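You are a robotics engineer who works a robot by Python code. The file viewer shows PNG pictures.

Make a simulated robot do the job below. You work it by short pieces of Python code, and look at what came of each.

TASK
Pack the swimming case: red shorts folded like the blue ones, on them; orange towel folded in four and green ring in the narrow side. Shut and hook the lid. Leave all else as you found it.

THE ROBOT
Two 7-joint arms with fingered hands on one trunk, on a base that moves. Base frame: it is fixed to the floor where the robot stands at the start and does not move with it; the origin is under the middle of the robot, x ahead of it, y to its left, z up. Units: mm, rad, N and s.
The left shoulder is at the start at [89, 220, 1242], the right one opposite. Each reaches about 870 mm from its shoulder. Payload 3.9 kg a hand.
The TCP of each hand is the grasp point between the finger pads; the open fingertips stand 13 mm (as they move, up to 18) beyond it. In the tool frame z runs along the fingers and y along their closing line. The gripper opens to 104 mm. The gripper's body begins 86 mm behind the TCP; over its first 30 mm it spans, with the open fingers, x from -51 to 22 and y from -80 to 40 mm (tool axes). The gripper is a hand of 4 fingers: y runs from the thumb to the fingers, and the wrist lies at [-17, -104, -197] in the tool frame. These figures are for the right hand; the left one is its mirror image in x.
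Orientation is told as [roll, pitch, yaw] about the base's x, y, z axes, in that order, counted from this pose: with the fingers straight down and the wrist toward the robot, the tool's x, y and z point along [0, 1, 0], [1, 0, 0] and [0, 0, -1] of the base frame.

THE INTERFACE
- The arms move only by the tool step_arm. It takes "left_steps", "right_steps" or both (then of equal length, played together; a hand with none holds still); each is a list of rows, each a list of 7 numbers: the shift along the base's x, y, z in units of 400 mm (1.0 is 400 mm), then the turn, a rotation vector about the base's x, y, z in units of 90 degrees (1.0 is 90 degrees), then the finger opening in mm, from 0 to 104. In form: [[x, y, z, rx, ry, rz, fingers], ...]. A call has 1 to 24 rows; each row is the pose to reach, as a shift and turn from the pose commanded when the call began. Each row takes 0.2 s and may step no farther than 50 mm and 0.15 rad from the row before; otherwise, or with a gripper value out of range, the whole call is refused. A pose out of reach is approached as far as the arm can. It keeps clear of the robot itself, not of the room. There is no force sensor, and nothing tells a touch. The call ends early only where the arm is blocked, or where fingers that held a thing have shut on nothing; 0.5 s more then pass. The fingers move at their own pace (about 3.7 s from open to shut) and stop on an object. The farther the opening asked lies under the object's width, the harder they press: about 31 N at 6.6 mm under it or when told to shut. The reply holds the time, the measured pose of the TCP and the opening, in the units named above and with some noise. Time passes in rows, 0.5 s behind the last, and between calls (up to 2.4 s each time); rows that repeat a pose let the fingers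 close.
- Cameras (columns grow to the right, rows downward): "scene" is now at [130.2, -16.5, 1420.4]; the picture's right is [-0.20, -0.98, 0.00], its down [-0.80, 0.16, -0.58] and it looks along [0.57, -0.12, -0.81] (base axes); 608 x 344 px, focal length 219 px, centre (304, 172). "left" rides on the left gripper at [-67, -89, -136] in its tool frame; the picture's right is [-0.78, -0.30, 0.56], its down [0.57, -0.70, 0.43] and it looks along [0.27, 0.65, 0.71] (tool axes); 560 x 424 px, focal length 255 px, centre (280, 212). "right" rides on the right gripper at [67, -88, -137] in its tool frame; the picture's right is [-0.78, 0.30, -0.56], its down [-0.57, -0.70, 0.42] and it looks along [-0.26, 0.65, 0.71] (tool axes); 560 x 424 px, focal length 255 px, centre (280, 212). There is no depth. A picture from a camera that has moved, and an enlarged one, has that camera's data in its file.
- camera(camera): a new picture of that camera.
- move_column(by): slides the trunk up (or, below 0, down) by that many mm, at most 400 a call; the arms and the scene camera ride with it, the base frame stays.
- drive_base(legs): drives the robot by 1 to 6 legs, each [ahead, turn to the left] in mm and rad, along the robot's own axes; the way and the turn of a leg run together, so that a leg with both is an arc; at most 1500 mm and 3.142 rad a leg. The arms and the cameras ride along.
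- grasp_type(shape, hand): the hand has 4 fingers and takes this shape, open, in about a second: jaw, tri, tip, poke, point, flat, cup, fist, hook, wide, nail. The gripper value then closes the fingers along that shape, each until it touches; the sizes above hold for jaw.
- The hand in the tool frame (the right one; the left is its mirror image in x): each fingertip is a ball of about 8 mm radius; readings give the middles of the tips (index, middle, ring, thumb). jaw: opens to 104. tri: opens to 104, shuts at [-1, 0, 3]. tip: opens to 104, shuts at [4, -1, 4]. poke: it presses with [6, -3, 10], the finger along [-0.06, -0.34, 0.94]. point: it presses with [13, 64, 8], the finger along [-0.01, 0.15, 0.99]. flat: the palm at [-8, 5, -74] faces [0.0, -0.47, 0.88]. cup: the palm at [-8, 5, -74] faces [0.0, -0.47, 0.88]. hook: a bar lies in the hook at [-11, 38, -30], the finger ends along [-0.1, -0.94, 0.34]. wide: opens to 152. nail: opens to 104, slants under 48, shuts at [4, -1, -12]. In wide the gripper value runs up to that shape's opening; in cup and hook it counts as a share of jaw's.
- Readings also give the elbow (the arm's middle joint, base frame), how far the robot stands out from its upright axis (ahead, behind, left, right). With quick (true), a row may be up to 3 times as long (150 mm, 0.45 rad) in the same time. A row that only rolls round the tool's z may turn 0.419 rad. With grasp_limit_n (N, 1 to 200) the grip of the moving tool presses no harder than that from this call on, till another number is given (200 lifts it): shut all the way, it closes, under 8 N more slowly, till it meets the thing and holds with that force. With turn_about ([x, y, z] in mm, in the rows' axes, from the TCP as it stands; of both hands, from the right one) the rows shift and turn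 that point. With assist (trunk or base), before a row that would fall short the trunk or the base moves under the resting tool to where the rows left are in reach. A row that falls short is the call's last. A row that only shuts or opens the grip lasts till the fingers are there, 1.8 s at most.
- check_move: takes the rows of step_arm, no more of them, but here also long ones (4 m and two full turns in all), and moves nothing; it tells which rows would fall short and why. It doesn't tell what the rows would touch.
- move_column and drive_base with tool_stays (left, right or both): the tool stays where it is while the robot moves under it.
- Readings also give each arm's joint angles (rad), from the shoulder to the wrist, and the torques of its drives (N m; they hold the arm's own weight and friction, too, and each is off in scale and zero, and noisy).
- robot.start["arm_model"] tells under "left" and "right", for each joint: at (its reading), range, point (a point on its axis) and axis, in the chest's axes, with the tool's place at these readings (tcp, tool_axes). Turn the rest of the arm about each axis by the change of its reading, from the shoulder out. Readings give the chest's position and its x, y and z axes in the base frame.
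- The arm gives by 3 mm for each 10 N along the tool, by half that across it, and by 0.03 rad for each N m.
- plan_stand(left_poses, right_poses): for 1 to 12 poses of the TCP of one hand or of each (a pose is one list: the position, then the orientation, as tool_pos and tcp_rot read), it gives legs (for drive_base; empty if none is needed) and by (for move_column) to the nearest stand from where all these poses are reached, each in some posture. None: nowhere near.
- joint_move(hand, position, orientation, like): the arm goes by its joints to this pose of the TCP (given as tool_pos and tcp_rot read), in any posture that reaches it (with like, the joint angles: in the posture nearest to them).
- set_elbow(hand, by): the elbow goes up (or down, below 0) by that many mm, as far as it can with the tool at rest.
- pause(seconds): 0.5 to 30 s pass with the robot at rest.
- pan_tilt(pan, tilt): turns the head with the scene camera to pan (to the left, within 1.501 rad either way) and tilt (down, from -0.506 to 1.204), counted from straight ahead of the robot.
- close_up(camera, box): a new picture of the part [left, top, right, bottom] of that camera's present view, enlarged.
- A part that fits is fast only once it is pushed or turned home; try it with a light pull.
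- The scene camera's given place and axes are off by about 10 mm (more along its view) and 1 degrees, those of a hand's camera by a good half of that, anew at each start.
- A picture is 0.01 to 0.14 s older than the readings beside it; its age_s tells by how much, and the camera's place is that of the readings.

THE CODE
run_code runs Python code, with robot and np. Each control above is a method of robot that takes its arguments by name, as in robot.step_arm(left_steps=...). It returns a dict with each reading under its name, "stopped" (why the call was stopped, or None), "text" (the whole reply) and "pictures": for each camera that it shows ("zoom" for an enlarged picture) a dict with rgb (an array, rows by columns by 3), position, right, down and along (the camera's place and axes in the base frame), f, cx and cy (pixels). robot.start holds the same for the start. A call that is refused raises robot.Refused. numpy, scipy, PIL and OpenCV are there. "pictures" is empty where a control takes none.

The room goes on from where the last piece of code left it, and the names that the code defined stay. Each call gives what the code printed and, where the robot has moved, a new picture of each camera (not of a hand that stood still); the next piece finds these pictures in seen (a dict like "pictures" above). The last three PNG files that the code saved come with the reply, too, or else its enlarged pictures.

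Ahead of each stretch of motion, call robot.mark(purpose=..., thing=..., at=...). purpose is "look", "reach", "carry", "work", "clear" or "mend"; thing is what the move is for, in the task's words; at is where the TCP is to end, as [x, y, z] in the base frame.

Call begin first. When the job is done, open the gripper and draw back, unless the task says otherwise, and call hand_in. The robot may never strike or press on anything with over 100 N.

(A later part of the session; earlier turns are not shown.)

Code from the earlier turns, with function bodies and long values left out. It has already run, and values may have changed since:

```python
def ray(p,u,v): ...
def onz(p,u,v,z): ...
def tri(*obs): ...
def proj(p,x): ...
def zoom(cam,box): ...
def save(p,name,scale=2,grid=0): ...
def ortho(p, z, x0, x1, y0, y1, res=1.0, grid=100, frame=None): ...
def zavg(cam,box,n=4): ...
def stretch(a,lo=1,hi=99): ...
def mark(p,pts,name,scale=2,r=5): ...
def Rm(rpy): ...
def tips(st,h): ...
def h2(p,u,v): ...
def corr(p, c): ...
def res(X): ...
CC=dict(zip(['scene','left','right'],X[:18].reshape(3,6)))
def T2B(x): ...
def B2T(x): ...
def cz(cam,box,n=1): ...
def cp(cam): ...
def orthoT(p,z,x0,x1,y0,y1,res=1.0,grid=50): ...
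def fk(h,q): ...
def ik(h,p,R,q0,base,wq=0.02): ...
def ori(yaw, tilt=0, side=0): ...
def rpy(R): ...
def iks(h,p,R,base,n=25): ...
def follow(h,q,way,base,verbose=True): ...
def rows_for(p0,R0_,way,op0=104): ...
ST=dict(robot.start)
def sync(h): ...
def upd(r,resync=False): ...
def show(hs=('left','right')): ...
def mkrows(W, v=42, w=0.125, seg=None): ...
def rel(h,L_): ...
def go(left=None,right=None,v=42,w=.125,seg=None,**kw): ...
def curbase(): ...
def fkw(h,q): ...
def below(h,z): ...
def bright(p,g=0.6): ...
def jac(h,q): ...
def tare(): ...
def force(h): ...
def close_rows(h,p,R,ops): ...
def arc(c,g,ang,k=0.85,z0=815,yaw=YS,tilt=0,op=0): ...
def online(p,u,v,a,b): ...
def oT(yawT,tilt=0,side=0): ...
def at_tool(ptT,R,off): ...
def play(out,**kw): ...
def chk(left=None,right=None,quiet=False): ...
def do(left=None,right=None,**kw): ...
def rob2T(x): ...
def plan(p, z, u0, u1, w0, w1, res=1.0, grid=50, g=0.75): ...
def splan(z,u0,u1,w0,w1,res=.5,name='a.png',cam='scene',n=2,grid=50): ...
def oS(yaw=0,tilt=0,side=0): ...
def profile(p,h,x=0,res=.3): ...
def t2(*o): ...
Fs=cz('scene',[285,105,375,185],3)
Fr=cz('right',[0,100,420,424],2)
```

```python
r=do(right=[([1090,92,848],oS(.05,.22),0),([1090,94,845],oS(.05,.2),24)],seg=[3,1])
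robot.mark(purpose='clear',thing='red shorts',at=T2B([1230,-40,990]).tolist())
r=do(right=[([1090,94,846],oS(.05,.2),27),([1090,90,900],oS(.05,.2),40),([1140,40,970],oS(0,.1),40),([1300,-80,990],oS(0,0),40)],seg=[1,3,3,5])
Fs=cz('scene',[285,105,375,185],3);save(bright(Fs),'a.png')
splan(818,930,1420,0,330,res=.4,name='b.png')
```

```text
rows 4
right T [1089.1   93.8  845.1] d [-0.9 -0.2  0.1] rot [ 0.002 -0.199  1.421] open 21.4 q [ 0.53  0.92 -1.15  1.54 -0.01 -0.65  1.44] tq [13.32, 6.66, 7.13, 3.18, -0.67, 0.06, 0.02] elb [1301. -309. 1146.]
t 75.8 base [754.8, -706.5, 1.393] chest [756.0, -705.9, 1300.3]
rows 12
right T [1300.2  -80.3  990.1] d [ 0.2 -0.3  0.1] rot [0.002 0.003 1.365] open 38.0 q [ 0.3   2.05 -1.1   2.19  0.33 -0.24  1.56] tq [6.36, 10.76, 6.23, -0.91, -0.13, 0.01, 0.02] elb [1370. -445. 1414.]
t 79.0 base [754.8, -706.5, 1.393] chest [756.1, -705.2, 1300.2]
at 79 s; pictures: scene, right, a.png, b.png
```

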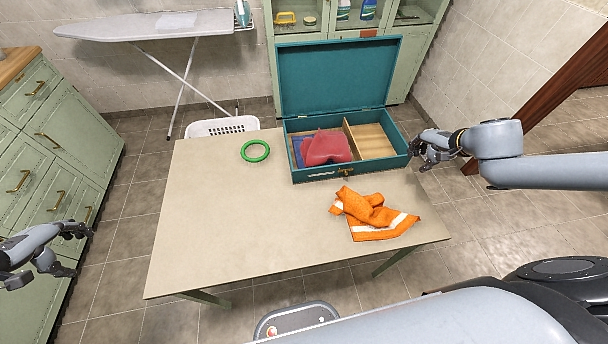

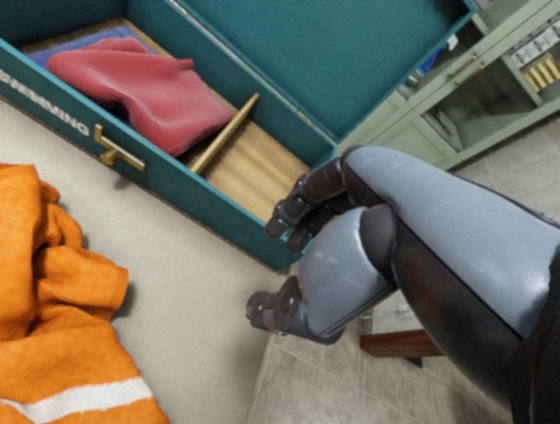

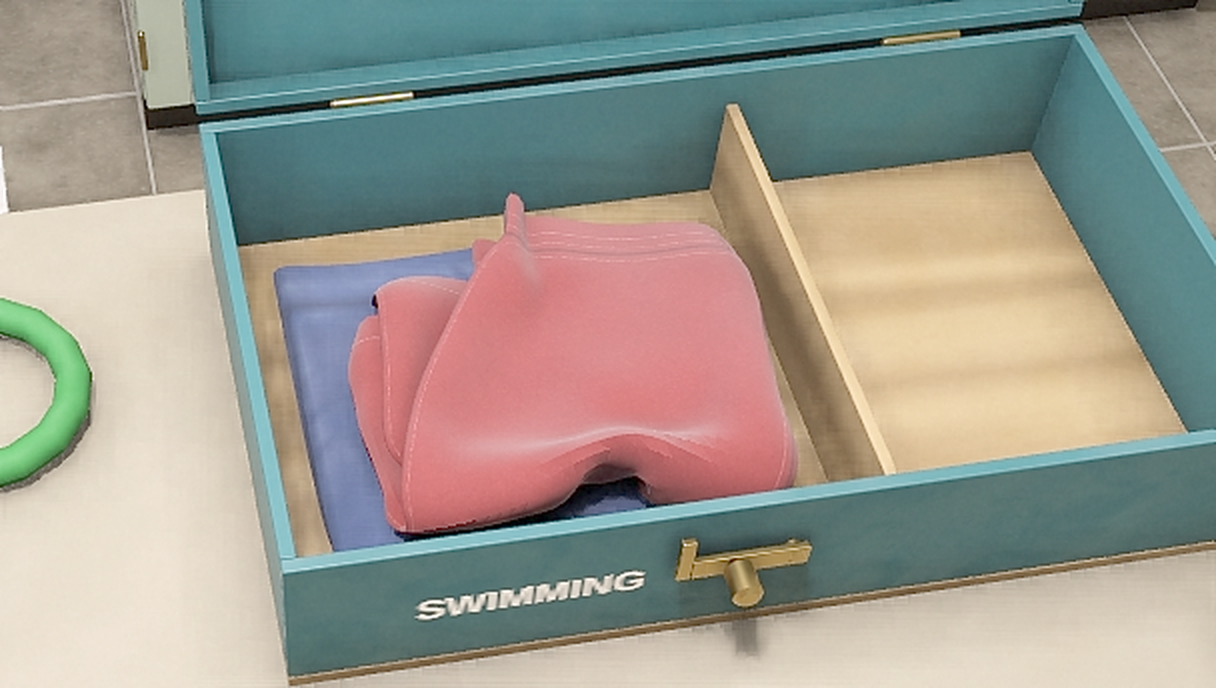

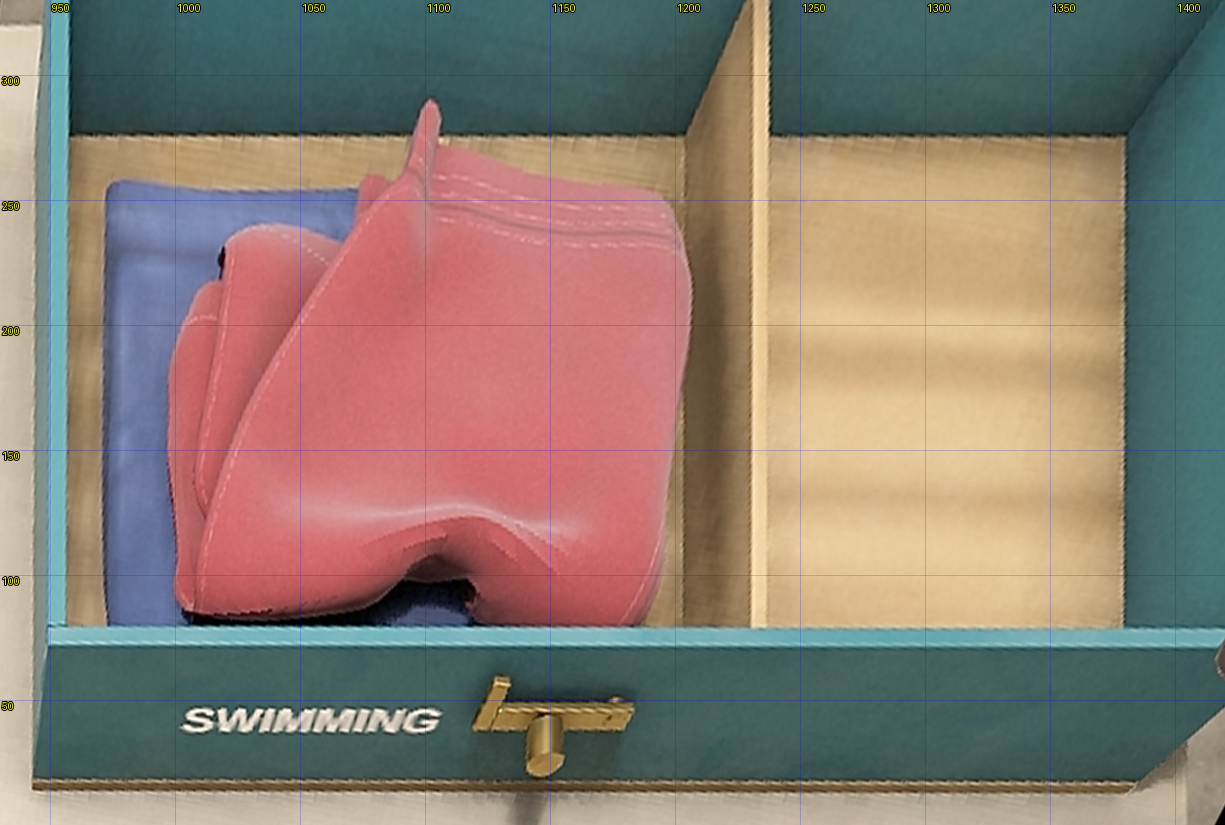

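```python
Gr=cz('right',[20,0,270,190],4);save(bright(Gr,.6),'a.png')
Gs=cz('scene',[295,118,365,172],4);save(bright(Gs),'b.png')
```

```text
at 79 s; pictures: a.png, b.png
```

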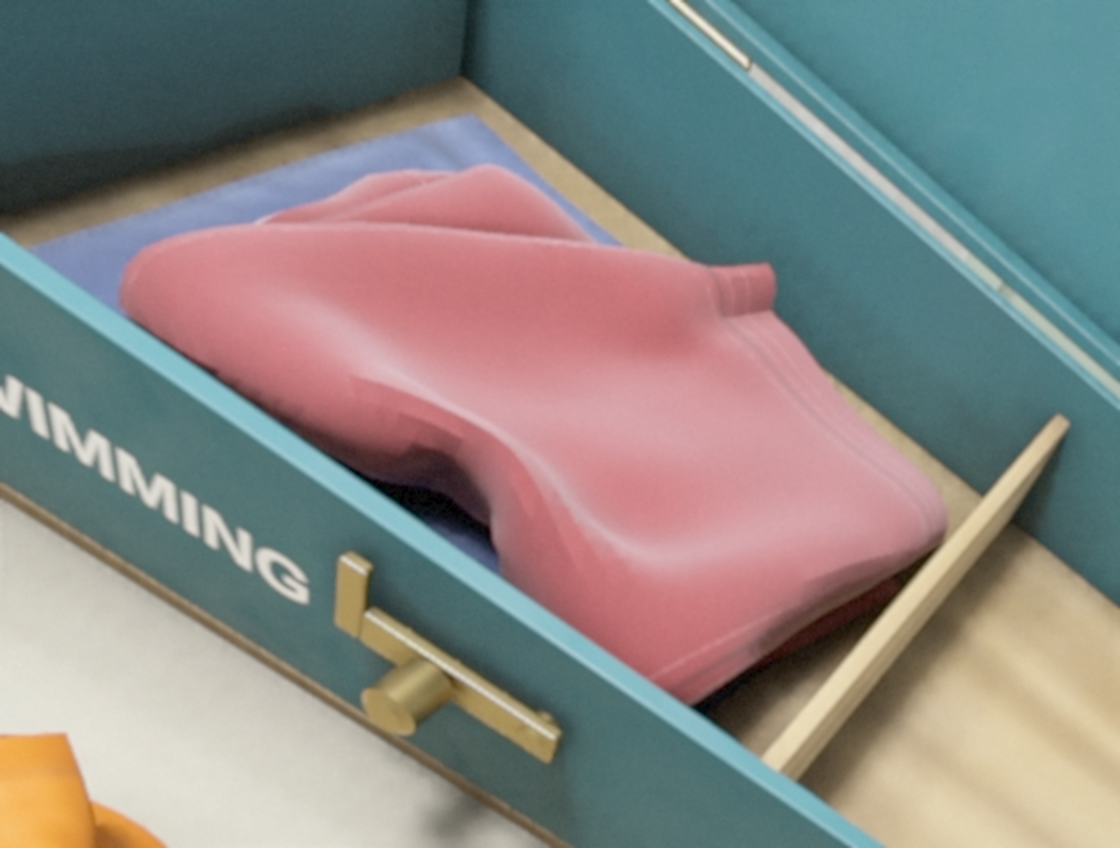

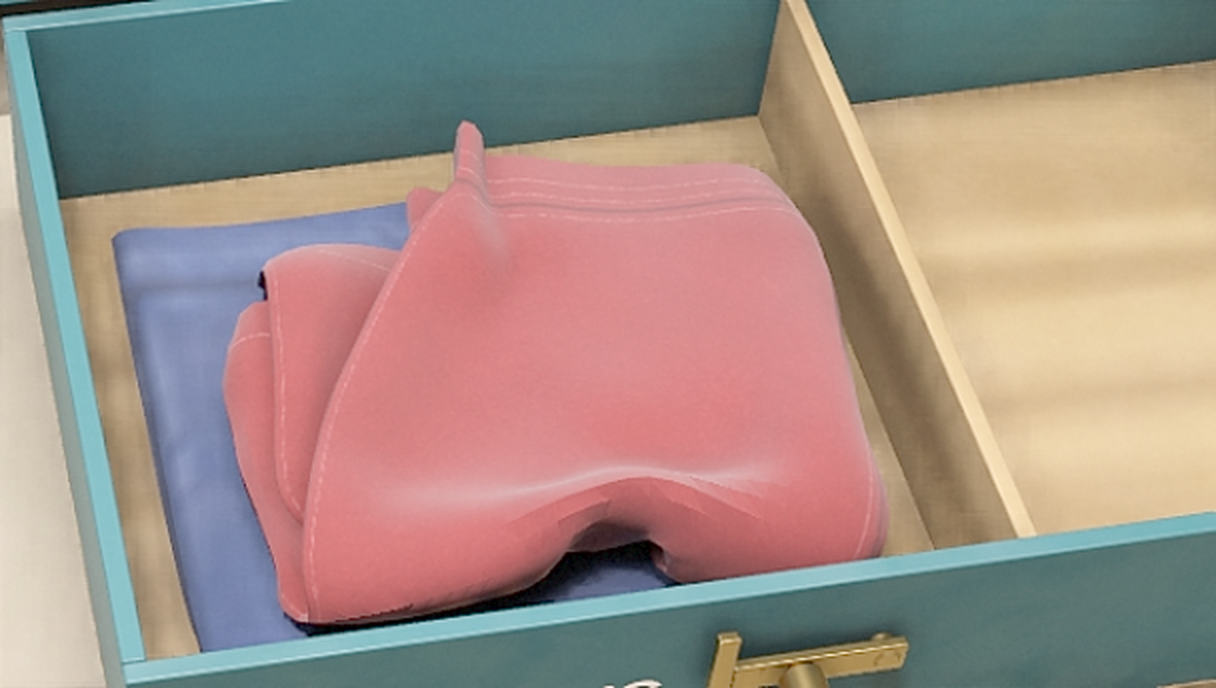

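```python
for n,a,b in [('floor BL',(61,199),(462,77)),('blue corner',(113,236),(472,114)),('waist tip',(467,122),(770,264)),('hem2',(266,268),(488,165)),('ridge',(635,478),(490,432)),('waistband mid',(620,205),(822,420)),('hook tip',(728,634),(353,555)),('pivot end top',(908,640),(560,733))]:
    print(n,t2((Gs,*a),(Gr,*b)))
```

```text
floor BL (array([958., 275., 812.]), [4.9, 4.9])
blue corner (array([973., 257., 813.]), [2.9, 2.9])
waist tip (array([1091.,  252.,  850.]), [3.2, 3.2])
hem2 (array([1015.,  203.,  843.]), [4.2, 4.2])
ridge (array([1100.,   77.,  871.]), [3.0, 3.0])
waistband mid (array([1138.,  223.,  831.]), [3.8, 3.8])
hook tip (array([1110.,   15.,  877.]), [2.5, 2.5])
pivot end top (array([1164.,   14.,  863.]), [1.9, 1.9])
at 79 s; pictures: none, as the robot has not moved
```

```python
robot.mark(purpose='work',thing='red shorts',at=T2B([1097,76,832]).tolist())
Rp_=oS(0,-.2)
r=do(right=[([1170,50,960],oS(0,-.1),14),([1097,98,895],Rp_,14),([1097,88,865],Rp_,14),([1097,77,842],Rp_,14)],seg=[5,4,2,2])
tare()
r=go(right=[([1097,75,831],Rp_,14)],v=6)
print(force('right'))
save(bright(cz('right',[40,100,420,424],2),.6),'a.png')
```

```text
rows 13
right T [1096.6   77.6  843.3] d [-0.4  0.6  1.3] rot [0.004 0.199 1.374] open 15.6 q [ 0.73  0.91 -1.18  1.52  0.72 -0.9   1.01] tq [13.41, 5.59, 6.64, 2.33, -0.57, 0.2, 0.05] elb [1287. -268. 1174.]
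t 82.0 base [754.8, -706.4, 1.393] chest [755.8, -705.8, 1299.8]
rows 2
right T [1095.9   78.6  839.7] d [-1.1  3.6  8.7] rot [0.002 0.187 1.372] open 13.7 q [ 0.72  0.9  -1.18  1.51  0.7  -0.89  1.01] tq [6.04, 4.08, 2.1, 1.75, 0.61, -0.55, -0.01] elb [1285. -269. 1171.]
t 83.0 base [754.8, -706.4, 1.393] chest [755.0, -707.4, 1299.9]
[ 0.3  3.2 10. ]
at 83 s; pictures: scene, right, a.png
```

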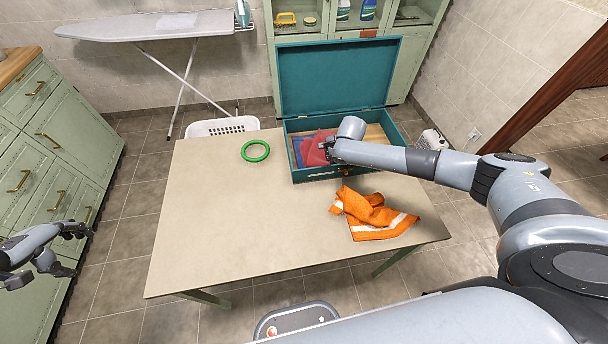

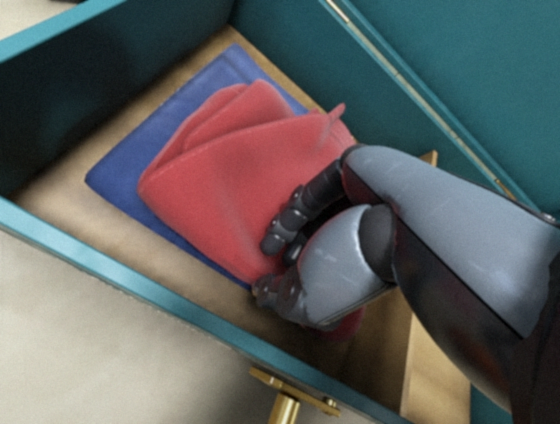

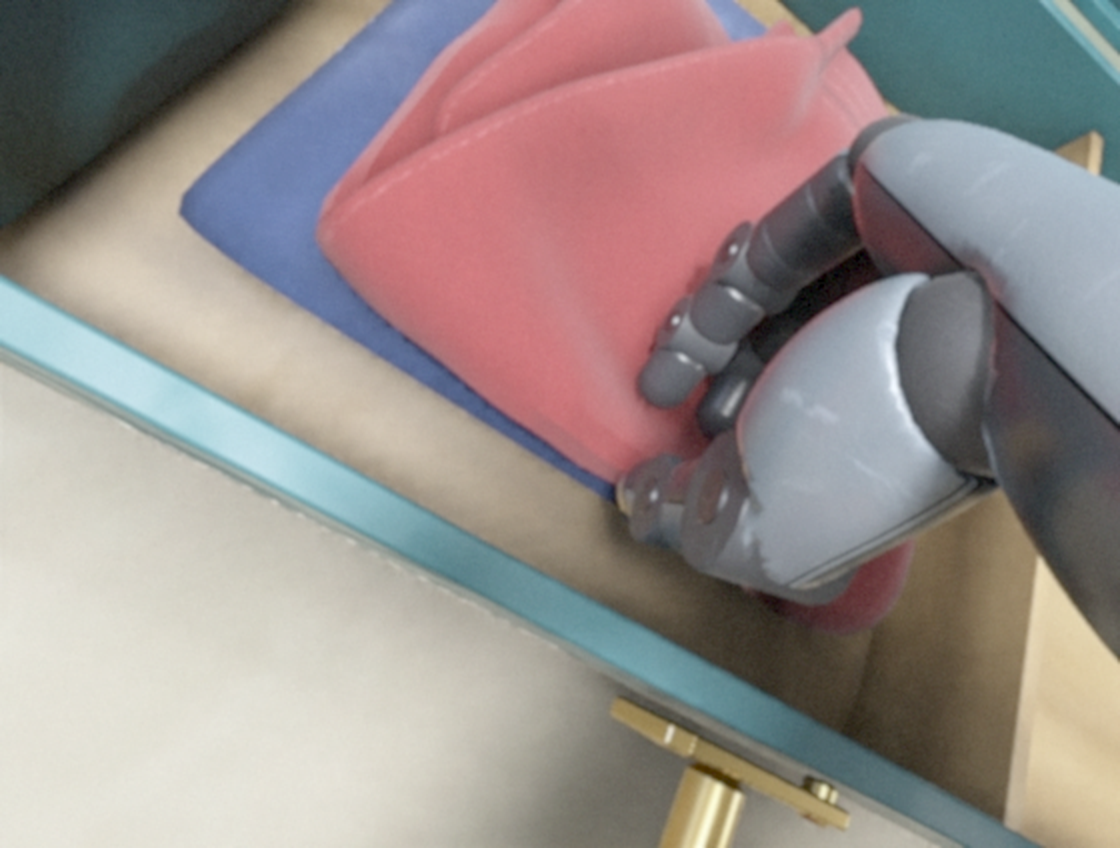

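```python
robot.mark(purpose='clear',thing='red shorts',at=T2B([1330,-110,980]).tolist())
r=do(right=[([1097,78,900],Rp_,30),([1160,30,965],oS(0,-.1),40),([1330,-110,980],oS(0,0),40)],seg=[3,3,5])
Gs=cz('scene',[295,118,365,172],4);save(bright(Gs),'a.png')
Ts=cz('scene',[320,175,430,250],4);save(Ts,'b.png')
Gr=cz('right',[0,0,270,190],4);save(bright(Gr,.6),'c.png')
```

```text
rows 12
right T [1330.1 -110.9  980.6] d [ 0.1 -0.9  0.6] rot [ 0.001 -0.003  1.365] open 39.2 q [ 0.58  2.1  -1.49  2.1  -0.21 -0.08  2.  ] tq [4.94, 10.47, 5.95, -1.23, 0.24, -0.18, -0.05] elb [1369. -463. 1419.]
t 85.9 base [754.8, -706.4, 1.393] chest [756.4, -706.3, 1299.6]
at 86 s; pictures: scene, right, a.png, b.png, c.png
```

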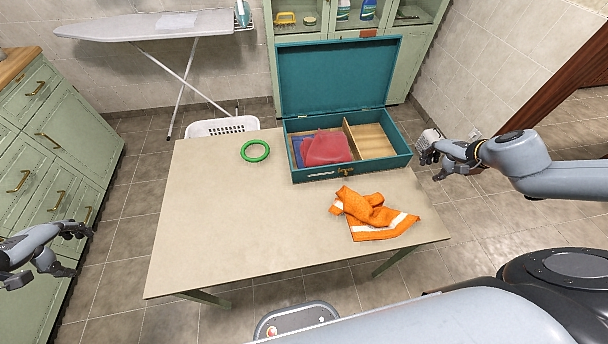

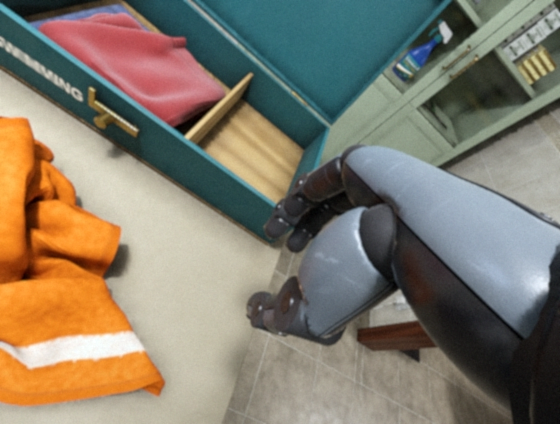

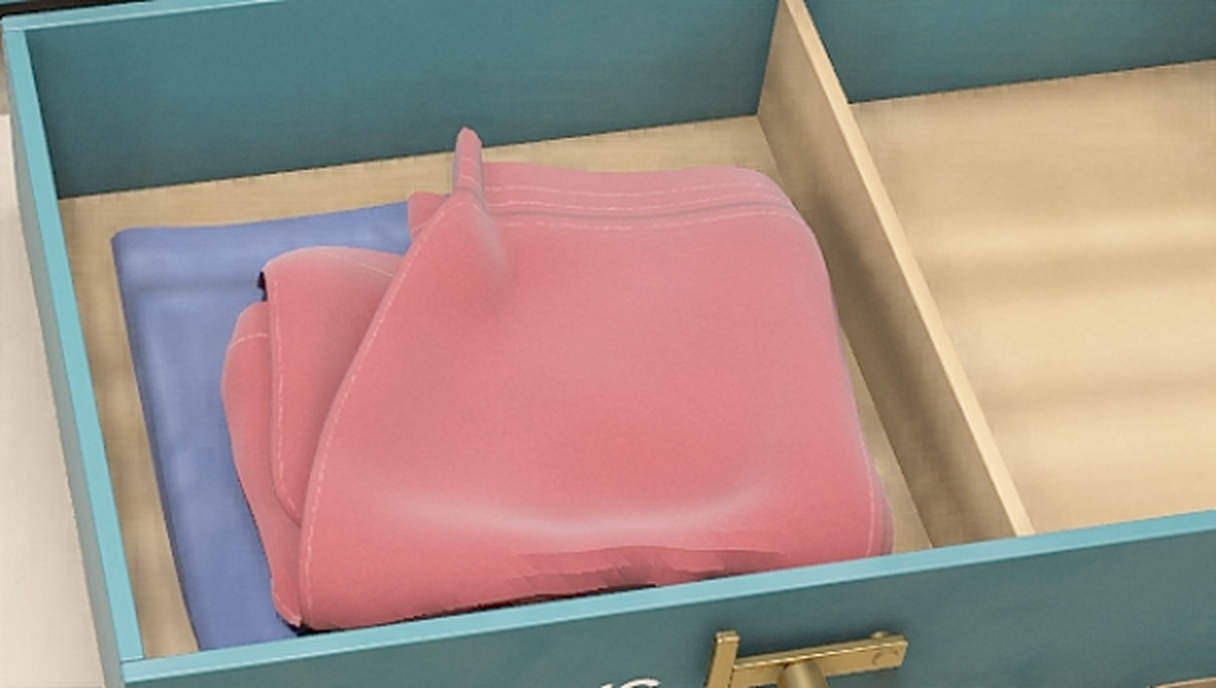

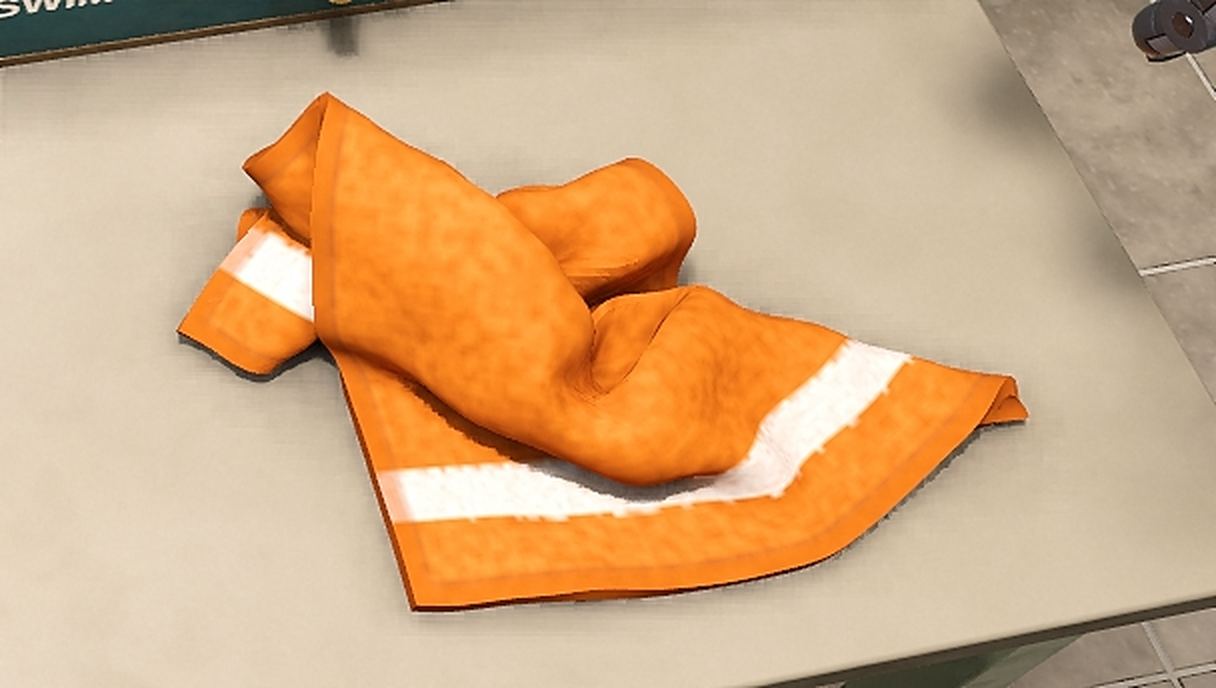

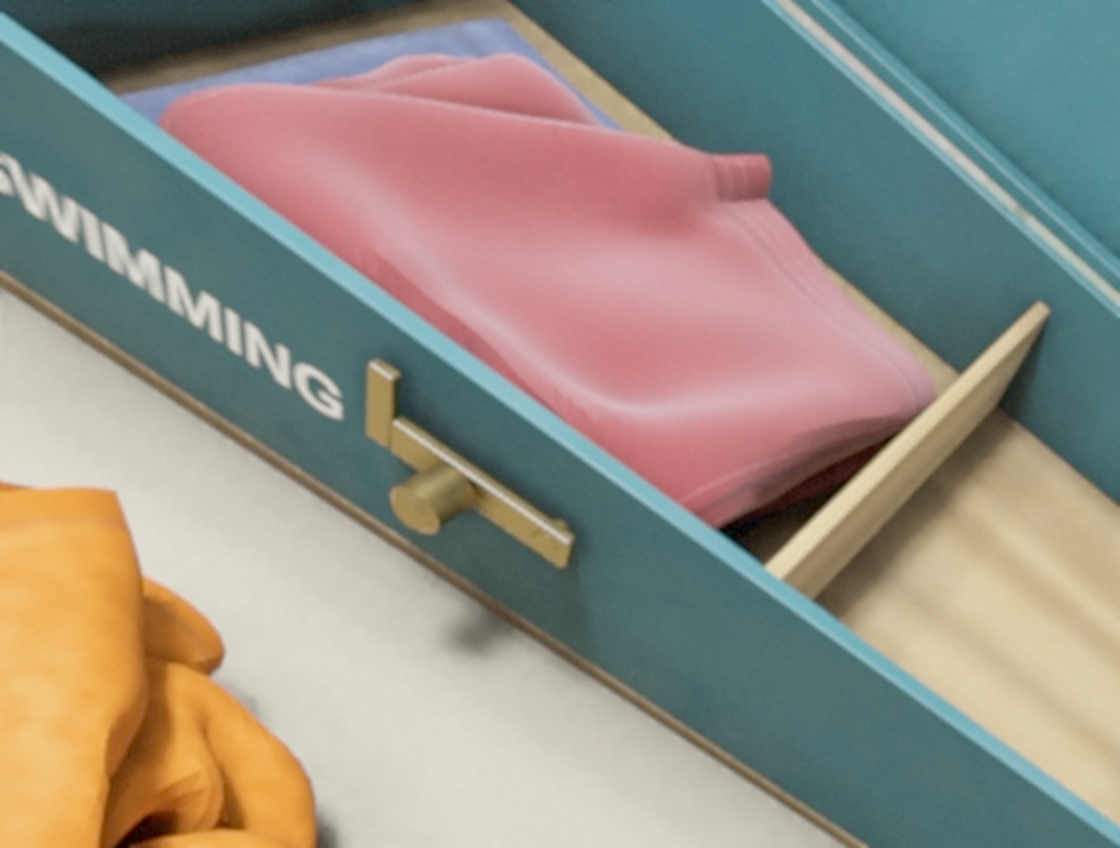

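```python
splan(805,1000,1430,-290,20,res=.36,grid=20)
Tr=cz('right',[0,200,280,424],3);save(bright(Tr,.8),'b.png')
```

```text
at 86 s; pictures: a.png, b.png
```

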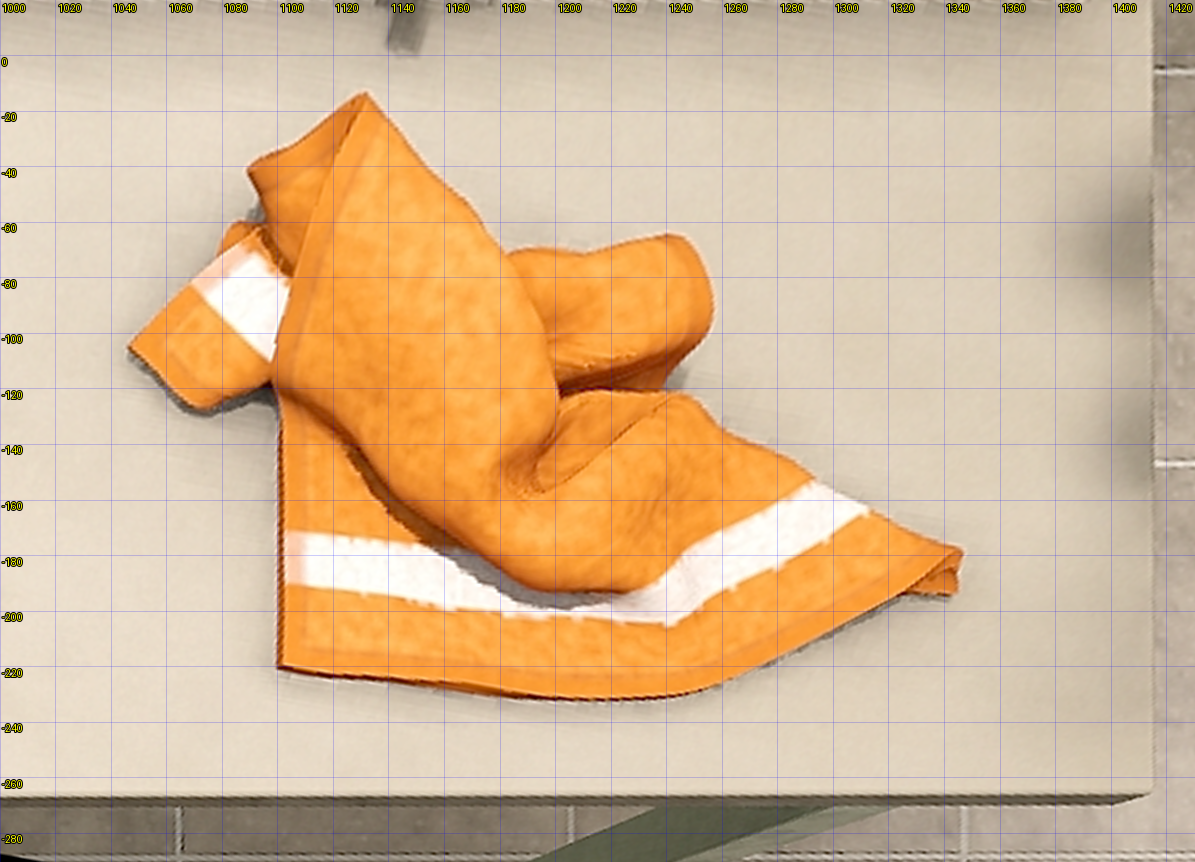

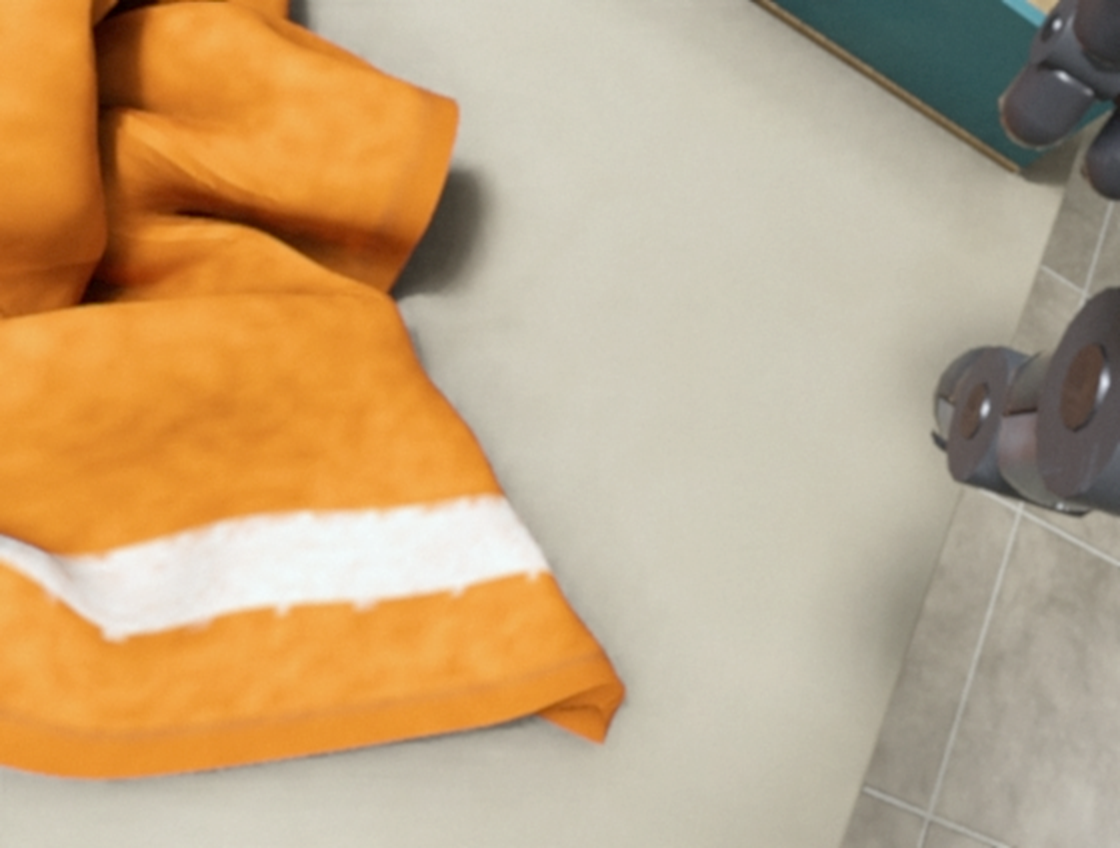

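```python
GL=[1125,-203]
pre=(T2B(GL+[900]),oS())
q0=np.array(ST['left_joint angles'])
way=[(T2B(GL+[812]),oS()),(T2B([1080,-170,1000]),oS(0,.1)),(T2B([950,-100,1180]),oS(0,.3)),(T2B([760,-50,1230]),oS(0,.4)),(T2B([610,-150,1230]),oS(0,.4)),(T2B([610,100,1000]),oS(0,.3)),(T2B([610,-100,830]),oS(0,.4))]
sols=iks('left',*pre,curbase(),40)
for q in sorted(sols,key=lambda q:np.abs(q-q0).max()):
    path=[B2T(fkw('left',q0+(q-q0)*t)[0]).round().tolist() for t in (.25,.5,.75)]
    _,e=follow('left',q,way,curbase(),False)
    print(q.round(2),'elb',B2T(fkw('left',q)[2][3]).round(),path,np.round(e))
```

```text
[ 1.49 -0.22 -1.64  1.29 -2.34  1.44 -1.18] elb [ 813. -216. 1248.] [[511.0, -99.0, 880.0], [759.0, -42.0, 838.0], [1006.0, -94.0, 869.0]] [  0.   0.   0.   0.  13.  53. 131.]
[ 1.52 -0.23 -1.66  1.29 -2.3   1.42 -1.17] elb [ 817. -217. 1254.] [[514.0, -97.0, 882.0], [765.0, -40.0, 842.0], [1012.0, -94.0, 874.0]] [  0.   0.   0.   0.  13.  53. 131.]
[ 1.83 -0.31 -1.84  1.24 -1.97  1.21 -1.04] elb [ 855. -235. 1315.] [[541.0, -71.0, 902.0], [828.0, -16.0, 894.0], [1068.0, -108.0, 922.0]] [ 0.  0.  0.  0. 36. 26.  0.]
[ 1.88 -0.32 -1.86  1.24 -1.92  1.17 -1.02] elb [ 861. -241. 1324.] [[546.0, -67.0, 905.0], [839.0, -13.0, 903.0], [1077.0, -112.0, 929.0]] [ 0.  0.  0.  0. 36. 26.  0.]
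[ 2.04 -0.38 -1.95  1.23 -1.74  1.05 -0.99] elb [ 881. -263. 1349.] [[564.0, -53.0, 918.0], [876.0, -4.0, 937.0], [1108.0, -127.0, 956.0]] [ 0.  0.  0.  0. 36. 26.  0.]
[ 2.04 -0.38 -1.95  1.23 -1.74  1.05 -0.99] elb [ 881. -263. 1349.] [[564.0, -53.0, 918.0], [876.0, -4.0, 937.0], [1108.0, -127.0, 956.0]] [ 0.  0.  0.  0. 36. 26.  0.]
[ 0.13 -0.38 -1.3   1.31 -0.6  -1.54  1.3 ] elb [ 792. -435. 1045.] [[566.0, -91.0, 953.0], [628.0, -48.0, 901.0], [827.0, -92.0, 813.0]] [ 0.  0.  0.  0. 75. 57.  0.]
[ 0.13 -0.38 -1.3   1.31 -0.6  -1.54  1.3 ] elb [ 792. -435. 1045.] [[566.0, -91.0, 953.0], [628.0, -48.0, 901.0], [827.0, -92.0, 813.0]] [ 0.  0.  0.  0. 75. 57.  0.]
[ 0.13 -0.38 -1.3   1.31 -0.6  -1.54  1.3 ] elb [ 792. -435. 1045.] [[566.0, -91.0, 953.0], [628.0, -48.0, 901.0], [827.0, -92.0, 813.0]] [ 0.  0.  0.  0. 75. 57.  0.]
[ 0.13 -0.38 -1.3   1.31 -0.6  -1.54  1.3 ] elb [ 792. -435. 1045.] [[566.0, -91.0, 953.0], [628.0, -48.0, 901.0], [827.0, -92.0, 813.0]] [ 0.  0.  0.  0. 75. 57.  0.]
[ 0.13 -0.38 -1.3   1.31 -0.6  -1.54  1.3 ] elb [ 792. -435. 1045.] [[566.0, -91.0, 953.0], [628.0, -48.0, 901.0], [827.0, -92.0, 813.0]] [ 0.  0.  0.  0. 75. 57.  0.]
[ 0.13 -0.38 -1.3   1.31 -0.6  -1.54  1.3 ] elb [ 792. -435. 1045.] [[566.0, -91.0, 953.0], [628.0, -48.0, 901.0], [827.0, -92.0, 813.0]] [ 0.  0.  0.  0. 75. 57.  0.]
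[ 0.13 -0.38 -1.3   1.31 -0.6  -1.54  1.3 ] elb [ 792. -435. 1045.] [[566.0, -91.0, 953.0], [628.0, -48.0, 901.0], [827.0, -92.0, 813.0]] [ 0.  0.  0.  0. 75. 57.  0.]
[ 0.21 -0.35 -1.33  1.32 -0.52 -1.57  1.35] elb [ 786. -418. 1044.] [[565.0, -84.0, 961.0], [624.0, -37.0, 910.0], [827.0, -80.0, 819.0]] [ 0.  0.  0.  0. 75. 57.  0.]
[ 0.3  -0.32 -1.37  1.34 -0.42 -1.61  1.41] elb [ 778. -398. 1046.] [[565.0, -77.0, 971.0], [620.0, -25.0, 922.0], [827.0, -67.0, 827.0]] [ 0.  0.  0.  0. 75. 57.  0.]
[ 0.91 -0.17 -1.64  1.49  0.25 -1.68  1.9 ] elb [ 762. -266. 1116.] [[566.0, -32.0, 1026.0], [628.0, 49.0, 982.0], [882.0, 1.0, 886.0]] [ 0.  0.  0.  0. 75. 57.  0.]
[ 0.94 -0.17 -1.66  1.49  0.28 -1.68  1.92] elb [ 763. -261. 1122.] [[566.0, -31.0, 1028.0], [630.0, 52.0, 985.0], [886.0, 3.0, 889.0]] [ 0.  0.  0.  0. 75. 57.  0.]
[ 1.08 -0.16 -1.71  1.52  0.42 -1.64  2.03] elb [ 769. -240. 1151.] [[568.0, -22.0, 1037.0], [643.0, 66.0, 996.0], [911.0, 11.0, 906.0]] [ 0.  0.  0.  0. 75. 57.  0.]
[ 1.23 -0.17 -1.77  1.55  0.56 -1.59  2.14] elb [ 779. -224. 1184.] [[570.0, -13.0, 1046.0], [661.0, 80.0, 1008.0], [941.0, 15.0, 925.0]] [ 0.  0.  0.  0. 75. 57.  0.]
[ 1.48 -0.19 -1.87  1.58  0.78 -1.46  2.3 ] elb [ 803. -212. 1241.] [[577.0, 0.0, 1059.0], [701.0, 101.0, 1030.0], [997.0, 12.0, 959.0]] [ 0.  0.  0.  0. 75. 57.  0.]
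[ 1.66 -0.23 -1.93  1.6   0.92 -1.35  2.4 ] elb [ 823. -215. 1282.] [[584.0, 10.0, 1068.0], [736.0, 111.0, 1049.0], [1040.0, -0.0, 985.0]] [ 0.  0.  0.  0. 75. 57.  0.]
[ 1.73 -0.24 -1.95  1.6   0.97 -1.3   2.43] elb [ 832. -219. 1296.] [[587.0, 13.0, 1071.0], [751.0, 115.0, 1056.0], [1057.0, -7.0, 995.0]] [ 0.  0.  0.  0. 75. 57.  0.]
[ 1.96 -0.31 -2.01  1.61  1.14 -1.13  2.53] elb [ 862. -243. 1341.] [[600.0, 25.0, 1082.0], [805.0, 121.0, 1086.0], [1113.0, -38.0, 1029.0]] [ 0.  0.  0.  0. 75. 57.  0.]
[ 0.06 -0.38 -1.02  1.55  2.46  1.53 -2.22] elb [ 789. -442. 1042.] [[615.0, -155.0, 906.0], [753.0, -68.0, 1003.0], [792.0, -16.0, 932.0]] [  0.   0.   0.  29. 159. 136.  54.]
[ 0.06 -0.38 -1.02  1.55  2.46  1.53 -2.22] elb [ 789. -442. 1042.] [[615.0, -155.0, 906.0], [753.0, -68.0, 1003.0], [792.0, -16.0, 932.0]] [  0.   0.   0.  29. 159. 136.  54.]
[ 0.15 -0.35 -1.04  1.54  2.53  1.57 -2.16] elb [ 781. -422. 1042.] [[614.0, -147.0, 913.0], [749.0, -55.0, 1017.0], [790.0, 0.0, 942.0]] [  0.   0.   0.  29. 159. 136.  54.]
at 86 s; pictures: none, as the robot has not moved
```

```python
b0=curbase()
way2=[(T2B([1080,-170,1000]),oS(-.3,.1)),(T2B([950,-100,1180]),oS(-.2,.3)),(T2B([740,-20,1230]),oS(0,.4)),(T2B([680,-100,1230]),oS(0,.3)),(T2B([680,100,1000]),oS(0,.3)),(T2B([680,-100,830]),oS(0,.4))]
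for yaw in(-.3,-.5):
  for bz in (1300,1400):
    b=b0[:3]+(bz,)
    q,e,er=ik('left',T2B(GL+[920]),oS(yaw),np.array([0.94,-0.1,-1.5,1.5,0.28,-1.5,1.7]),b)
    print(yaw,bz,q.round(2),e,[B2T(fkw('left',q0+(q-q0)*t)[0]).round().tolist() for t in (.2,.4,.6,.8)])
    follow('left',q,[(T2B(GL+[812]),oS(yaw))]+way2,b)
```

```text
-0.3 1300 [ 0.94 -0.06 -1.62  1.65  0.23 -1.55  1.66] 0.0037737593938405546 [[564.0, -66.0, 1013.0], [608.0, 25.0, 1042.0], [723.0, 53.0, 971.0], [945.0, -22.0, 917.0]]
left [1125. -203.  812.] err 0 [ 0.85 -0.12 -1.79  1.35  0.15 -1.3   1.76] elbow [ 743. -274. 1100.]
left [1080. -170. 1000.] err 0 [ 1.01  0.13 -1.51  1.93  0.22 -1.66  1.6 ] elbow [ 687. -220. 1145.]
left [ 950. -100. 1180.] err 0 [ 1.07  0.51 -1.13  2.37  0.3  -1.86  1.42] elbow [ 585. -200. 1200.]
left [ 740.  -20. 1230.] err 0 [ 0.61  0.84 -0.52  2.49  0.32 -1.69  1.03] elbow [ 467. -300. 1159.]
left [ 680. -100. 1230.] err 16 [ 0.49 -0.38 -0.14  2.49 -0.56 -1.99 -0.2 ] elbow [ 778. -333. 1073.]
left [ 680.  100. 1000.] err 5 [ 0.27 -0.29  0.07  1.79 -0.24 -1.07 -0.08] elbow [ 740. -374. 1039.]
left [ 680. -100.  830.] err 0 [-0.61 -0.26 -0.22  1.99 -0.06 -0.42 -0.26] elbow [ 750. -599. 1051.]
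-0.3 1400 [ 0.85 -0.11 -1.78  1.38  0.15 -1.32  1.74] 0.0063370857911755115 [[535.0, -78.0, 978.0], [584.0, 4.0, 959.0], [715.0, 21.0, 865.0], [939.0, -53.0, 809.0]]
left [1125. -203.  812.] err 0 [ 0.71 -0.28 -1.96  0.9   0.1  -1.02  1.85] elbow [ 776. -320. 1180.]
left [1080. -170. 1000.] err 0 [ 0.93  0.11 -1.69  1.73  0.1  -1.46  1.71] elbow [ 684. -237. 1223.]
left [ 950. -100. 1180.] err 0 [ 1.03  0.59 -1.42  2.3   0.12 -1.66  1.6 ] elbow [ 559. -214. 1289.]
left [ 740.  -20. 1230.] err 0 [ 0.79  1.3  -1.09  2.49  0.18 -1.31  1.54] elbow [ 403. -331. 1363.]
left [ 680. -100. 1230.] err 23 [ 0.02 -0.38 -0.3   2.49 -0.5  -1.65 -0.15] elbow [ 773. -440. 1136.]
left [ 680.  100. 1000.] err 7 [ 0.18 -0.25  0.06  1.59 -0.22 -0.8  -0.05] elbow [ 728. -397. 1129.]
left [ 680. -100.  830.] err 0 [-0.48 -0.2  -0.15  1.62 -0.06 -0.15 -0.18] elbow [ 726. -573. 1133.]
-0.5 1300 [ 0.98  0.01 -1.63  1.71  0.26 -1.41  1.52] 0.0045966297369204445 [[566.0, -68.0, 1011.0], [618.0, 24.0, 1044.0], [734.0, 55.0, 983.0], [951.0, -18.0, 929.0]]
left [1125. -203.  812.] err 0 [ 0.87 -0.06 -1.8   1.41  0.14 -1.17  1.61] elbow [ 726. -262. 1105.]
left [1080. -170. 1000.] err 0 [ 1.    0.12 -1.51  1.92  0.2  -1.66  1.59] elbow [ 687. -222. 1142.]
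left [ 950. -100. 1180.] err 0 [ 1.06  0.5  -1.13  2.36  0.29 -1.87  1.41] elbow [ 587. -201. 1195.]
left [ 740.  -20. 1230.] err 0 [ 0.61  0.84 -0.52  2.49  0.32 -1.69  1.03] elbow [ 467. -300. 1159.]
left [ 680. -100. 1230.] err 16 [ 0.49 -0.38 -0.14  2.49 -0.56 -1.99 -0.2 ] elbow [ 778. -333. 1073.]
left [ 680.  100. 1000.] err 5 [ 0.27 -0.29  0.07  1.79 -0.24 -1.07 -0.08] elbow [ 740. -374. 1039.]
left [ 680. -100.  830.] err 0 [-0.61 -0.26 -0.22  1.99 -0.06 -0.42 -0.26] elbow [ 750. -599. 1051.]
-0.5 1400 [ 0.89 -0.05 -1.79  1.44  0.15 -1.19  1.61] 0.005791059426184387 [[536.0, -81.0, 977.0], [594.0, 3.0, 961.0], [726.0, 23.0, 876.0], [945.0, -49.0, 820.0]]
left [1125. -203.  812.] err 0 [ 0.74 -0.21 -1.96  0.97  0.06 -0.9   1.72] elbow [ 758. -306. 1181.]
left [1080. -170. 1000.] err 0 [ 0.9   0.11 -1.67  1.72  0.08 -1.47  1.69] elbow [ 683. -242. 1216.]
left [ 950. -100. 1180.] err 0 [ 0.99  0.58 -1.4   2.3   0.1  -1.67  1.56] elbow [ 560. -218. 1279.]
left [ 740.  -20. 1230.] err 0 [ 0.79  1.3  -1.09  2.49  0.18 -1.31  1.54] elbow [ 403. -331. 1363.]
left [ 680. -100. 1230.] err 23 [ 0.02 -0.38 -0.3   2.49 -0.5  -1.65 -0.15] elbow [ 773. -440. 1136.]
left [ 680.  100. 1000.] err 7 [ 0.18 -0.25  0.06  1.59 -0.22 -0.8  -0.05] elbow [ 728. -397. 1129.]
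left [ 680. -100.  830.] err 0 [-0.48 -0.2  -0.15  1.62 -0.06 -0.15 -0.18] elbow [ 726. -573. 1133.]
at 86 s; pictures: none, as the robot has not moved
```

```python
GL=[1124,-203];RG=oS(-.15)
q,e,er=ik('left',T2B([1110,-200,985]),RG,np.array([1.0,0.0,-1.55,1.8,0.25,-1.65,1.7]),curbase());print(q.round(2),e)
for t in np.linspace(0,1,11):
    x,R,pts=fkw('left',q0+(q-q0)*t);print(B2T(x).round(),B2T(x+R@[-67,-89,-136]).round(),B2T(pts[5]).round(),B2T(pts[3]).round())
robot.mark(purpose='reach',thing='orange towel',at=T2B(GL+[812]).tolist())
r=upd(robot.joint_move(hand='left',position=T2B([1110,-200,985]).tolist(),orientation=rpy(RG).tolist(),like=q.tolist()),True);show()
```

```text
[ 1.   -0.06 -1.51  1.77  0.3  -1.78  1.72] 0.0018843360219521416
[ 421. -179.  970.] [ 491. -265. 1107.] [ 407. -283. 1167.] [ 423. -447. 1468.]
[ 521. -119.  988.] [ 522. -208. 1140.] [ 438. -269. 1131.] [ 390. -461. 1411.]
[ 580.  -56. 1040.] [ 511. -164. 1160.] [ 481. -246. 1102.] [ 371. -458. 1347.]
[ 601.   -4. 1085.] [ 496. -135. 1136.] [ 534. -217. 1082.] [ 369. -441. 1282.]
[ 610.   35. 1096.] [ 521. -116. 1078.] [ 598. -187. 1073.] [ 385. -410. 1222.]
[ 641.   59. 1072.] [ 603. -104. 1019.] [ 671. -162. 1073.] [ 417. -371. 1172.]
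[ 712.   65. 1032.] [ 726. -105.  992.] [ 752. -148. 1084.] [ 464. -328. 1136.]
[817.  45. 997.] [ 863. -125. 1005.] [ 840. -150. 1104.] [ 523. -288. 1115.]
[934.  -9. 980.] [ 987. -164. 1044.] [ 928. -175. 1130.] [ 592. -257. 1110.]
[1038.  -95.  979.] [1089. -222. 1088.] [1010. -225. 1157.] [ 665. -239. 1118.]
[1110. -200.  985.] [1163. -298. 1121.] [1078. -301. 1182.] [ 737. -237. 1137.]
left T [1110.3 -199.9  984.5] d [0. 0. 0.] rot [ 0.    -0.002  1.22 ] open 69.4 q [ 1.14 -0.04 -1.56  1.79  0.44 -1.74  1.84] tq [7.93, -1.95, 9.37, 4.77, -1.57, -0.08, -0.27] elb [ 738. -216. 1169.]
right T [1329.9 -109.9  980. ] d [0. 0. 0.] rot [ 0.001 -0.002  1.365] open 39.2 q [ 0.56  2.1  -1.48  2.1  -0.2  -0.09  1.99] tq [5.18, 10.69, 5.8, -0.9, 0.2, -0.2, 0.0] elb [1369. -463. 1418.]
t 91.1 base [754.8, -706.5, 1.393] chest [756.6, -705.5, 1298.9]
at 91 s; pictures: scene, left
```

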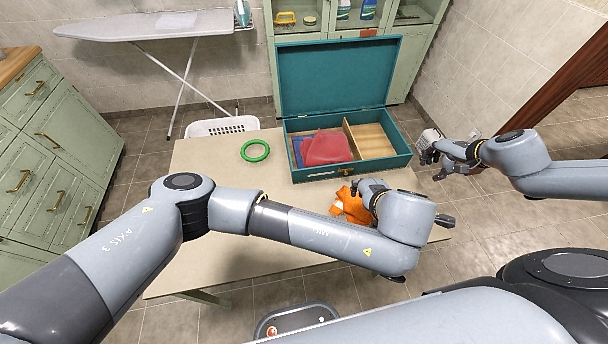

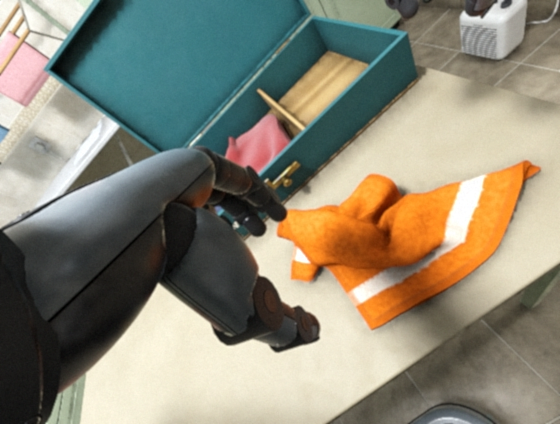

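```python
c=B2T(onz(corr(seen['left'],CC['left']),371,329,802));print(c)
GL=[float(c[0]+23),float(c[1]+16)]
r=do(left=[(GL+[880],RG,36),(GL+[824],RG,36)],seg=[4,4])
tare()
r=go(left=[(GL+[811],RG,36)],v=5);print(force('left'),ST['left_fingertips'])
save(bright(cz('left',[180,150,420,360],2),.8),'a.png')
```

```text
[1101.142 -220.515  802.   ]
rows 8
left T [1124.3 -204.5  824.6] d [0.1 0.  0.6] rot [-0.002  0.     1.22 ] open 37.0 q [ 0.9  -0.17 -1.81  1.35  0.22 -1.42  1.9 ] tq [6.75, -5.57, 7.26, 5.05, -1.5, -0.12, -0.21] elb [ 757. -270. 1110.]
t 93.3 base [754.8, -706.5, 1.393] chest [756.3, -705.7, 1299.9]
rows 3
left T [1124.5 -204.   814.9] d [0.4 0.5 3.9] rot [-0.003 -0.009  1.222] open 37.4 q [ 0.83 -0.18 -1.79  1.3   0.16 -1.4   1.87] tq [4.57, -5.35, 5.9, 5.0, -0.22, 0.57, -0.3] elb [ 756. -282. 1098.]
t 94.3 base [754.8, -706.5, 1.393] chest [755.3, -706.6, 1299.3]
[-1.6  2.3  7. ] [[-9.6, 25.7, 4.3], [11.2, 26.3, 3.0], [31.3, 26.8, 1.1], [-0.6, -26.5, 3.1]]
at 94 s; pictures: scene, left, a.png
```

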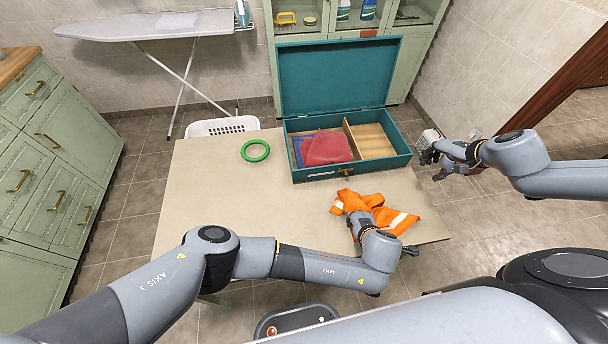

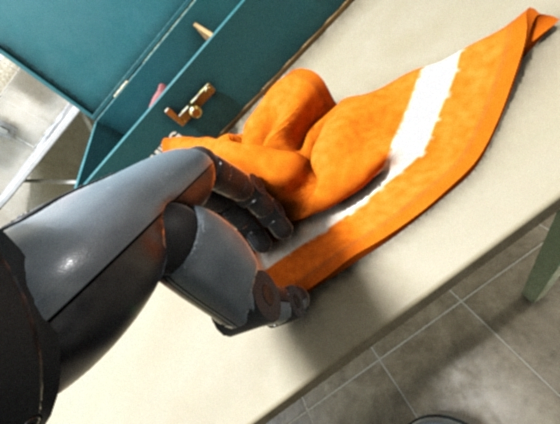

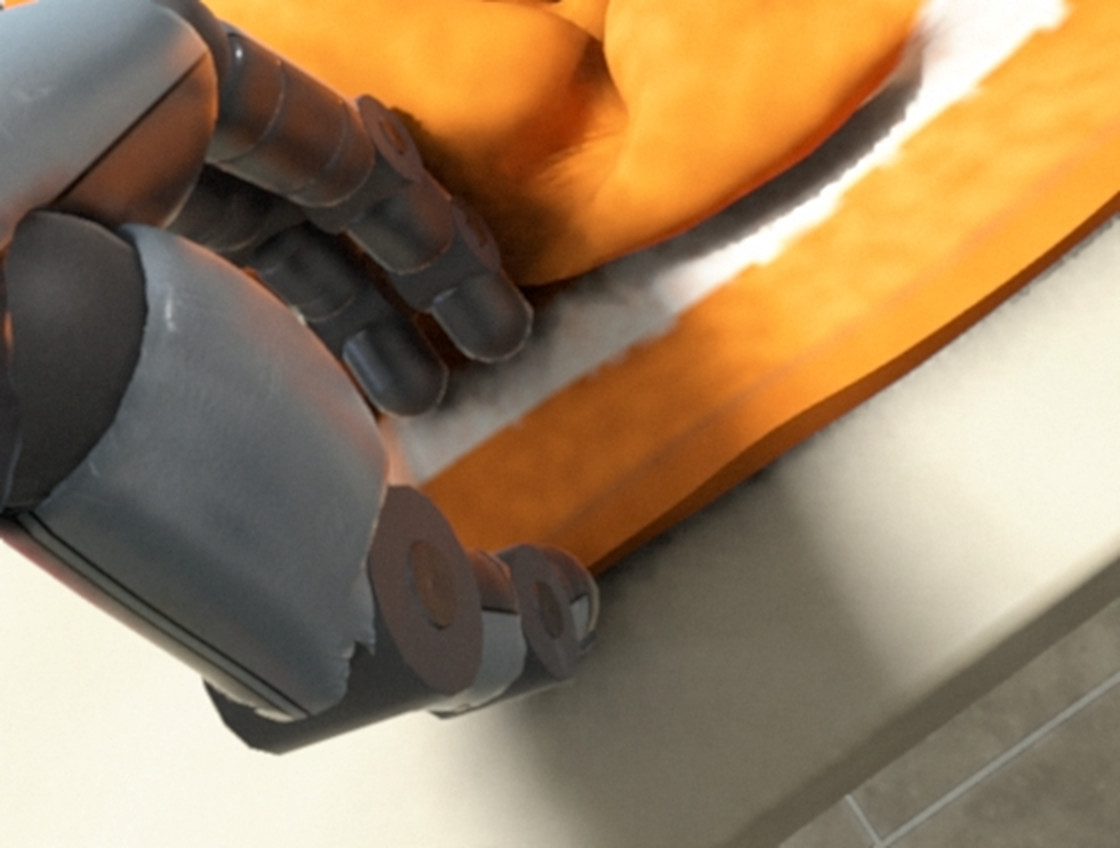

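```python
RG2=oS(-.15,.08)
r=go(left=[(GL+[809.5],RG2,o) for o in (36,28,20,12,0,0)]);print(force('left'),ST['left_fingertips'])
save(bright(cz('left',[180,150,420,360],2),.8),'a.png')
```

```text
rows 6
left T [1124.7 -204.6  813.7] d [ 0.6 -0.1  4.2] rot [-0.002 -0.084  1.217] open 12.4 q [ 0.8  -0.18 -1.82  1.29  0.06 -1.42  1.89] tq [4.28, -4.93, 4.83, 4.39, 0.09, 0.18, -0.4] elb [ 755. -290. 1091.]
t 96.3 base [754.8, -706.5, 1.393] chest [755.8, -706.6, 1299.8]
[0.7 2.8 7.3] [[-8.2, 14.4, 3.0], [10.5, 15.7, 3.0], [29.6, 9.0, 1.1], [-0.6, -5.6, -1.2]]
at 96 s; pictures: scene, left, a.png
```

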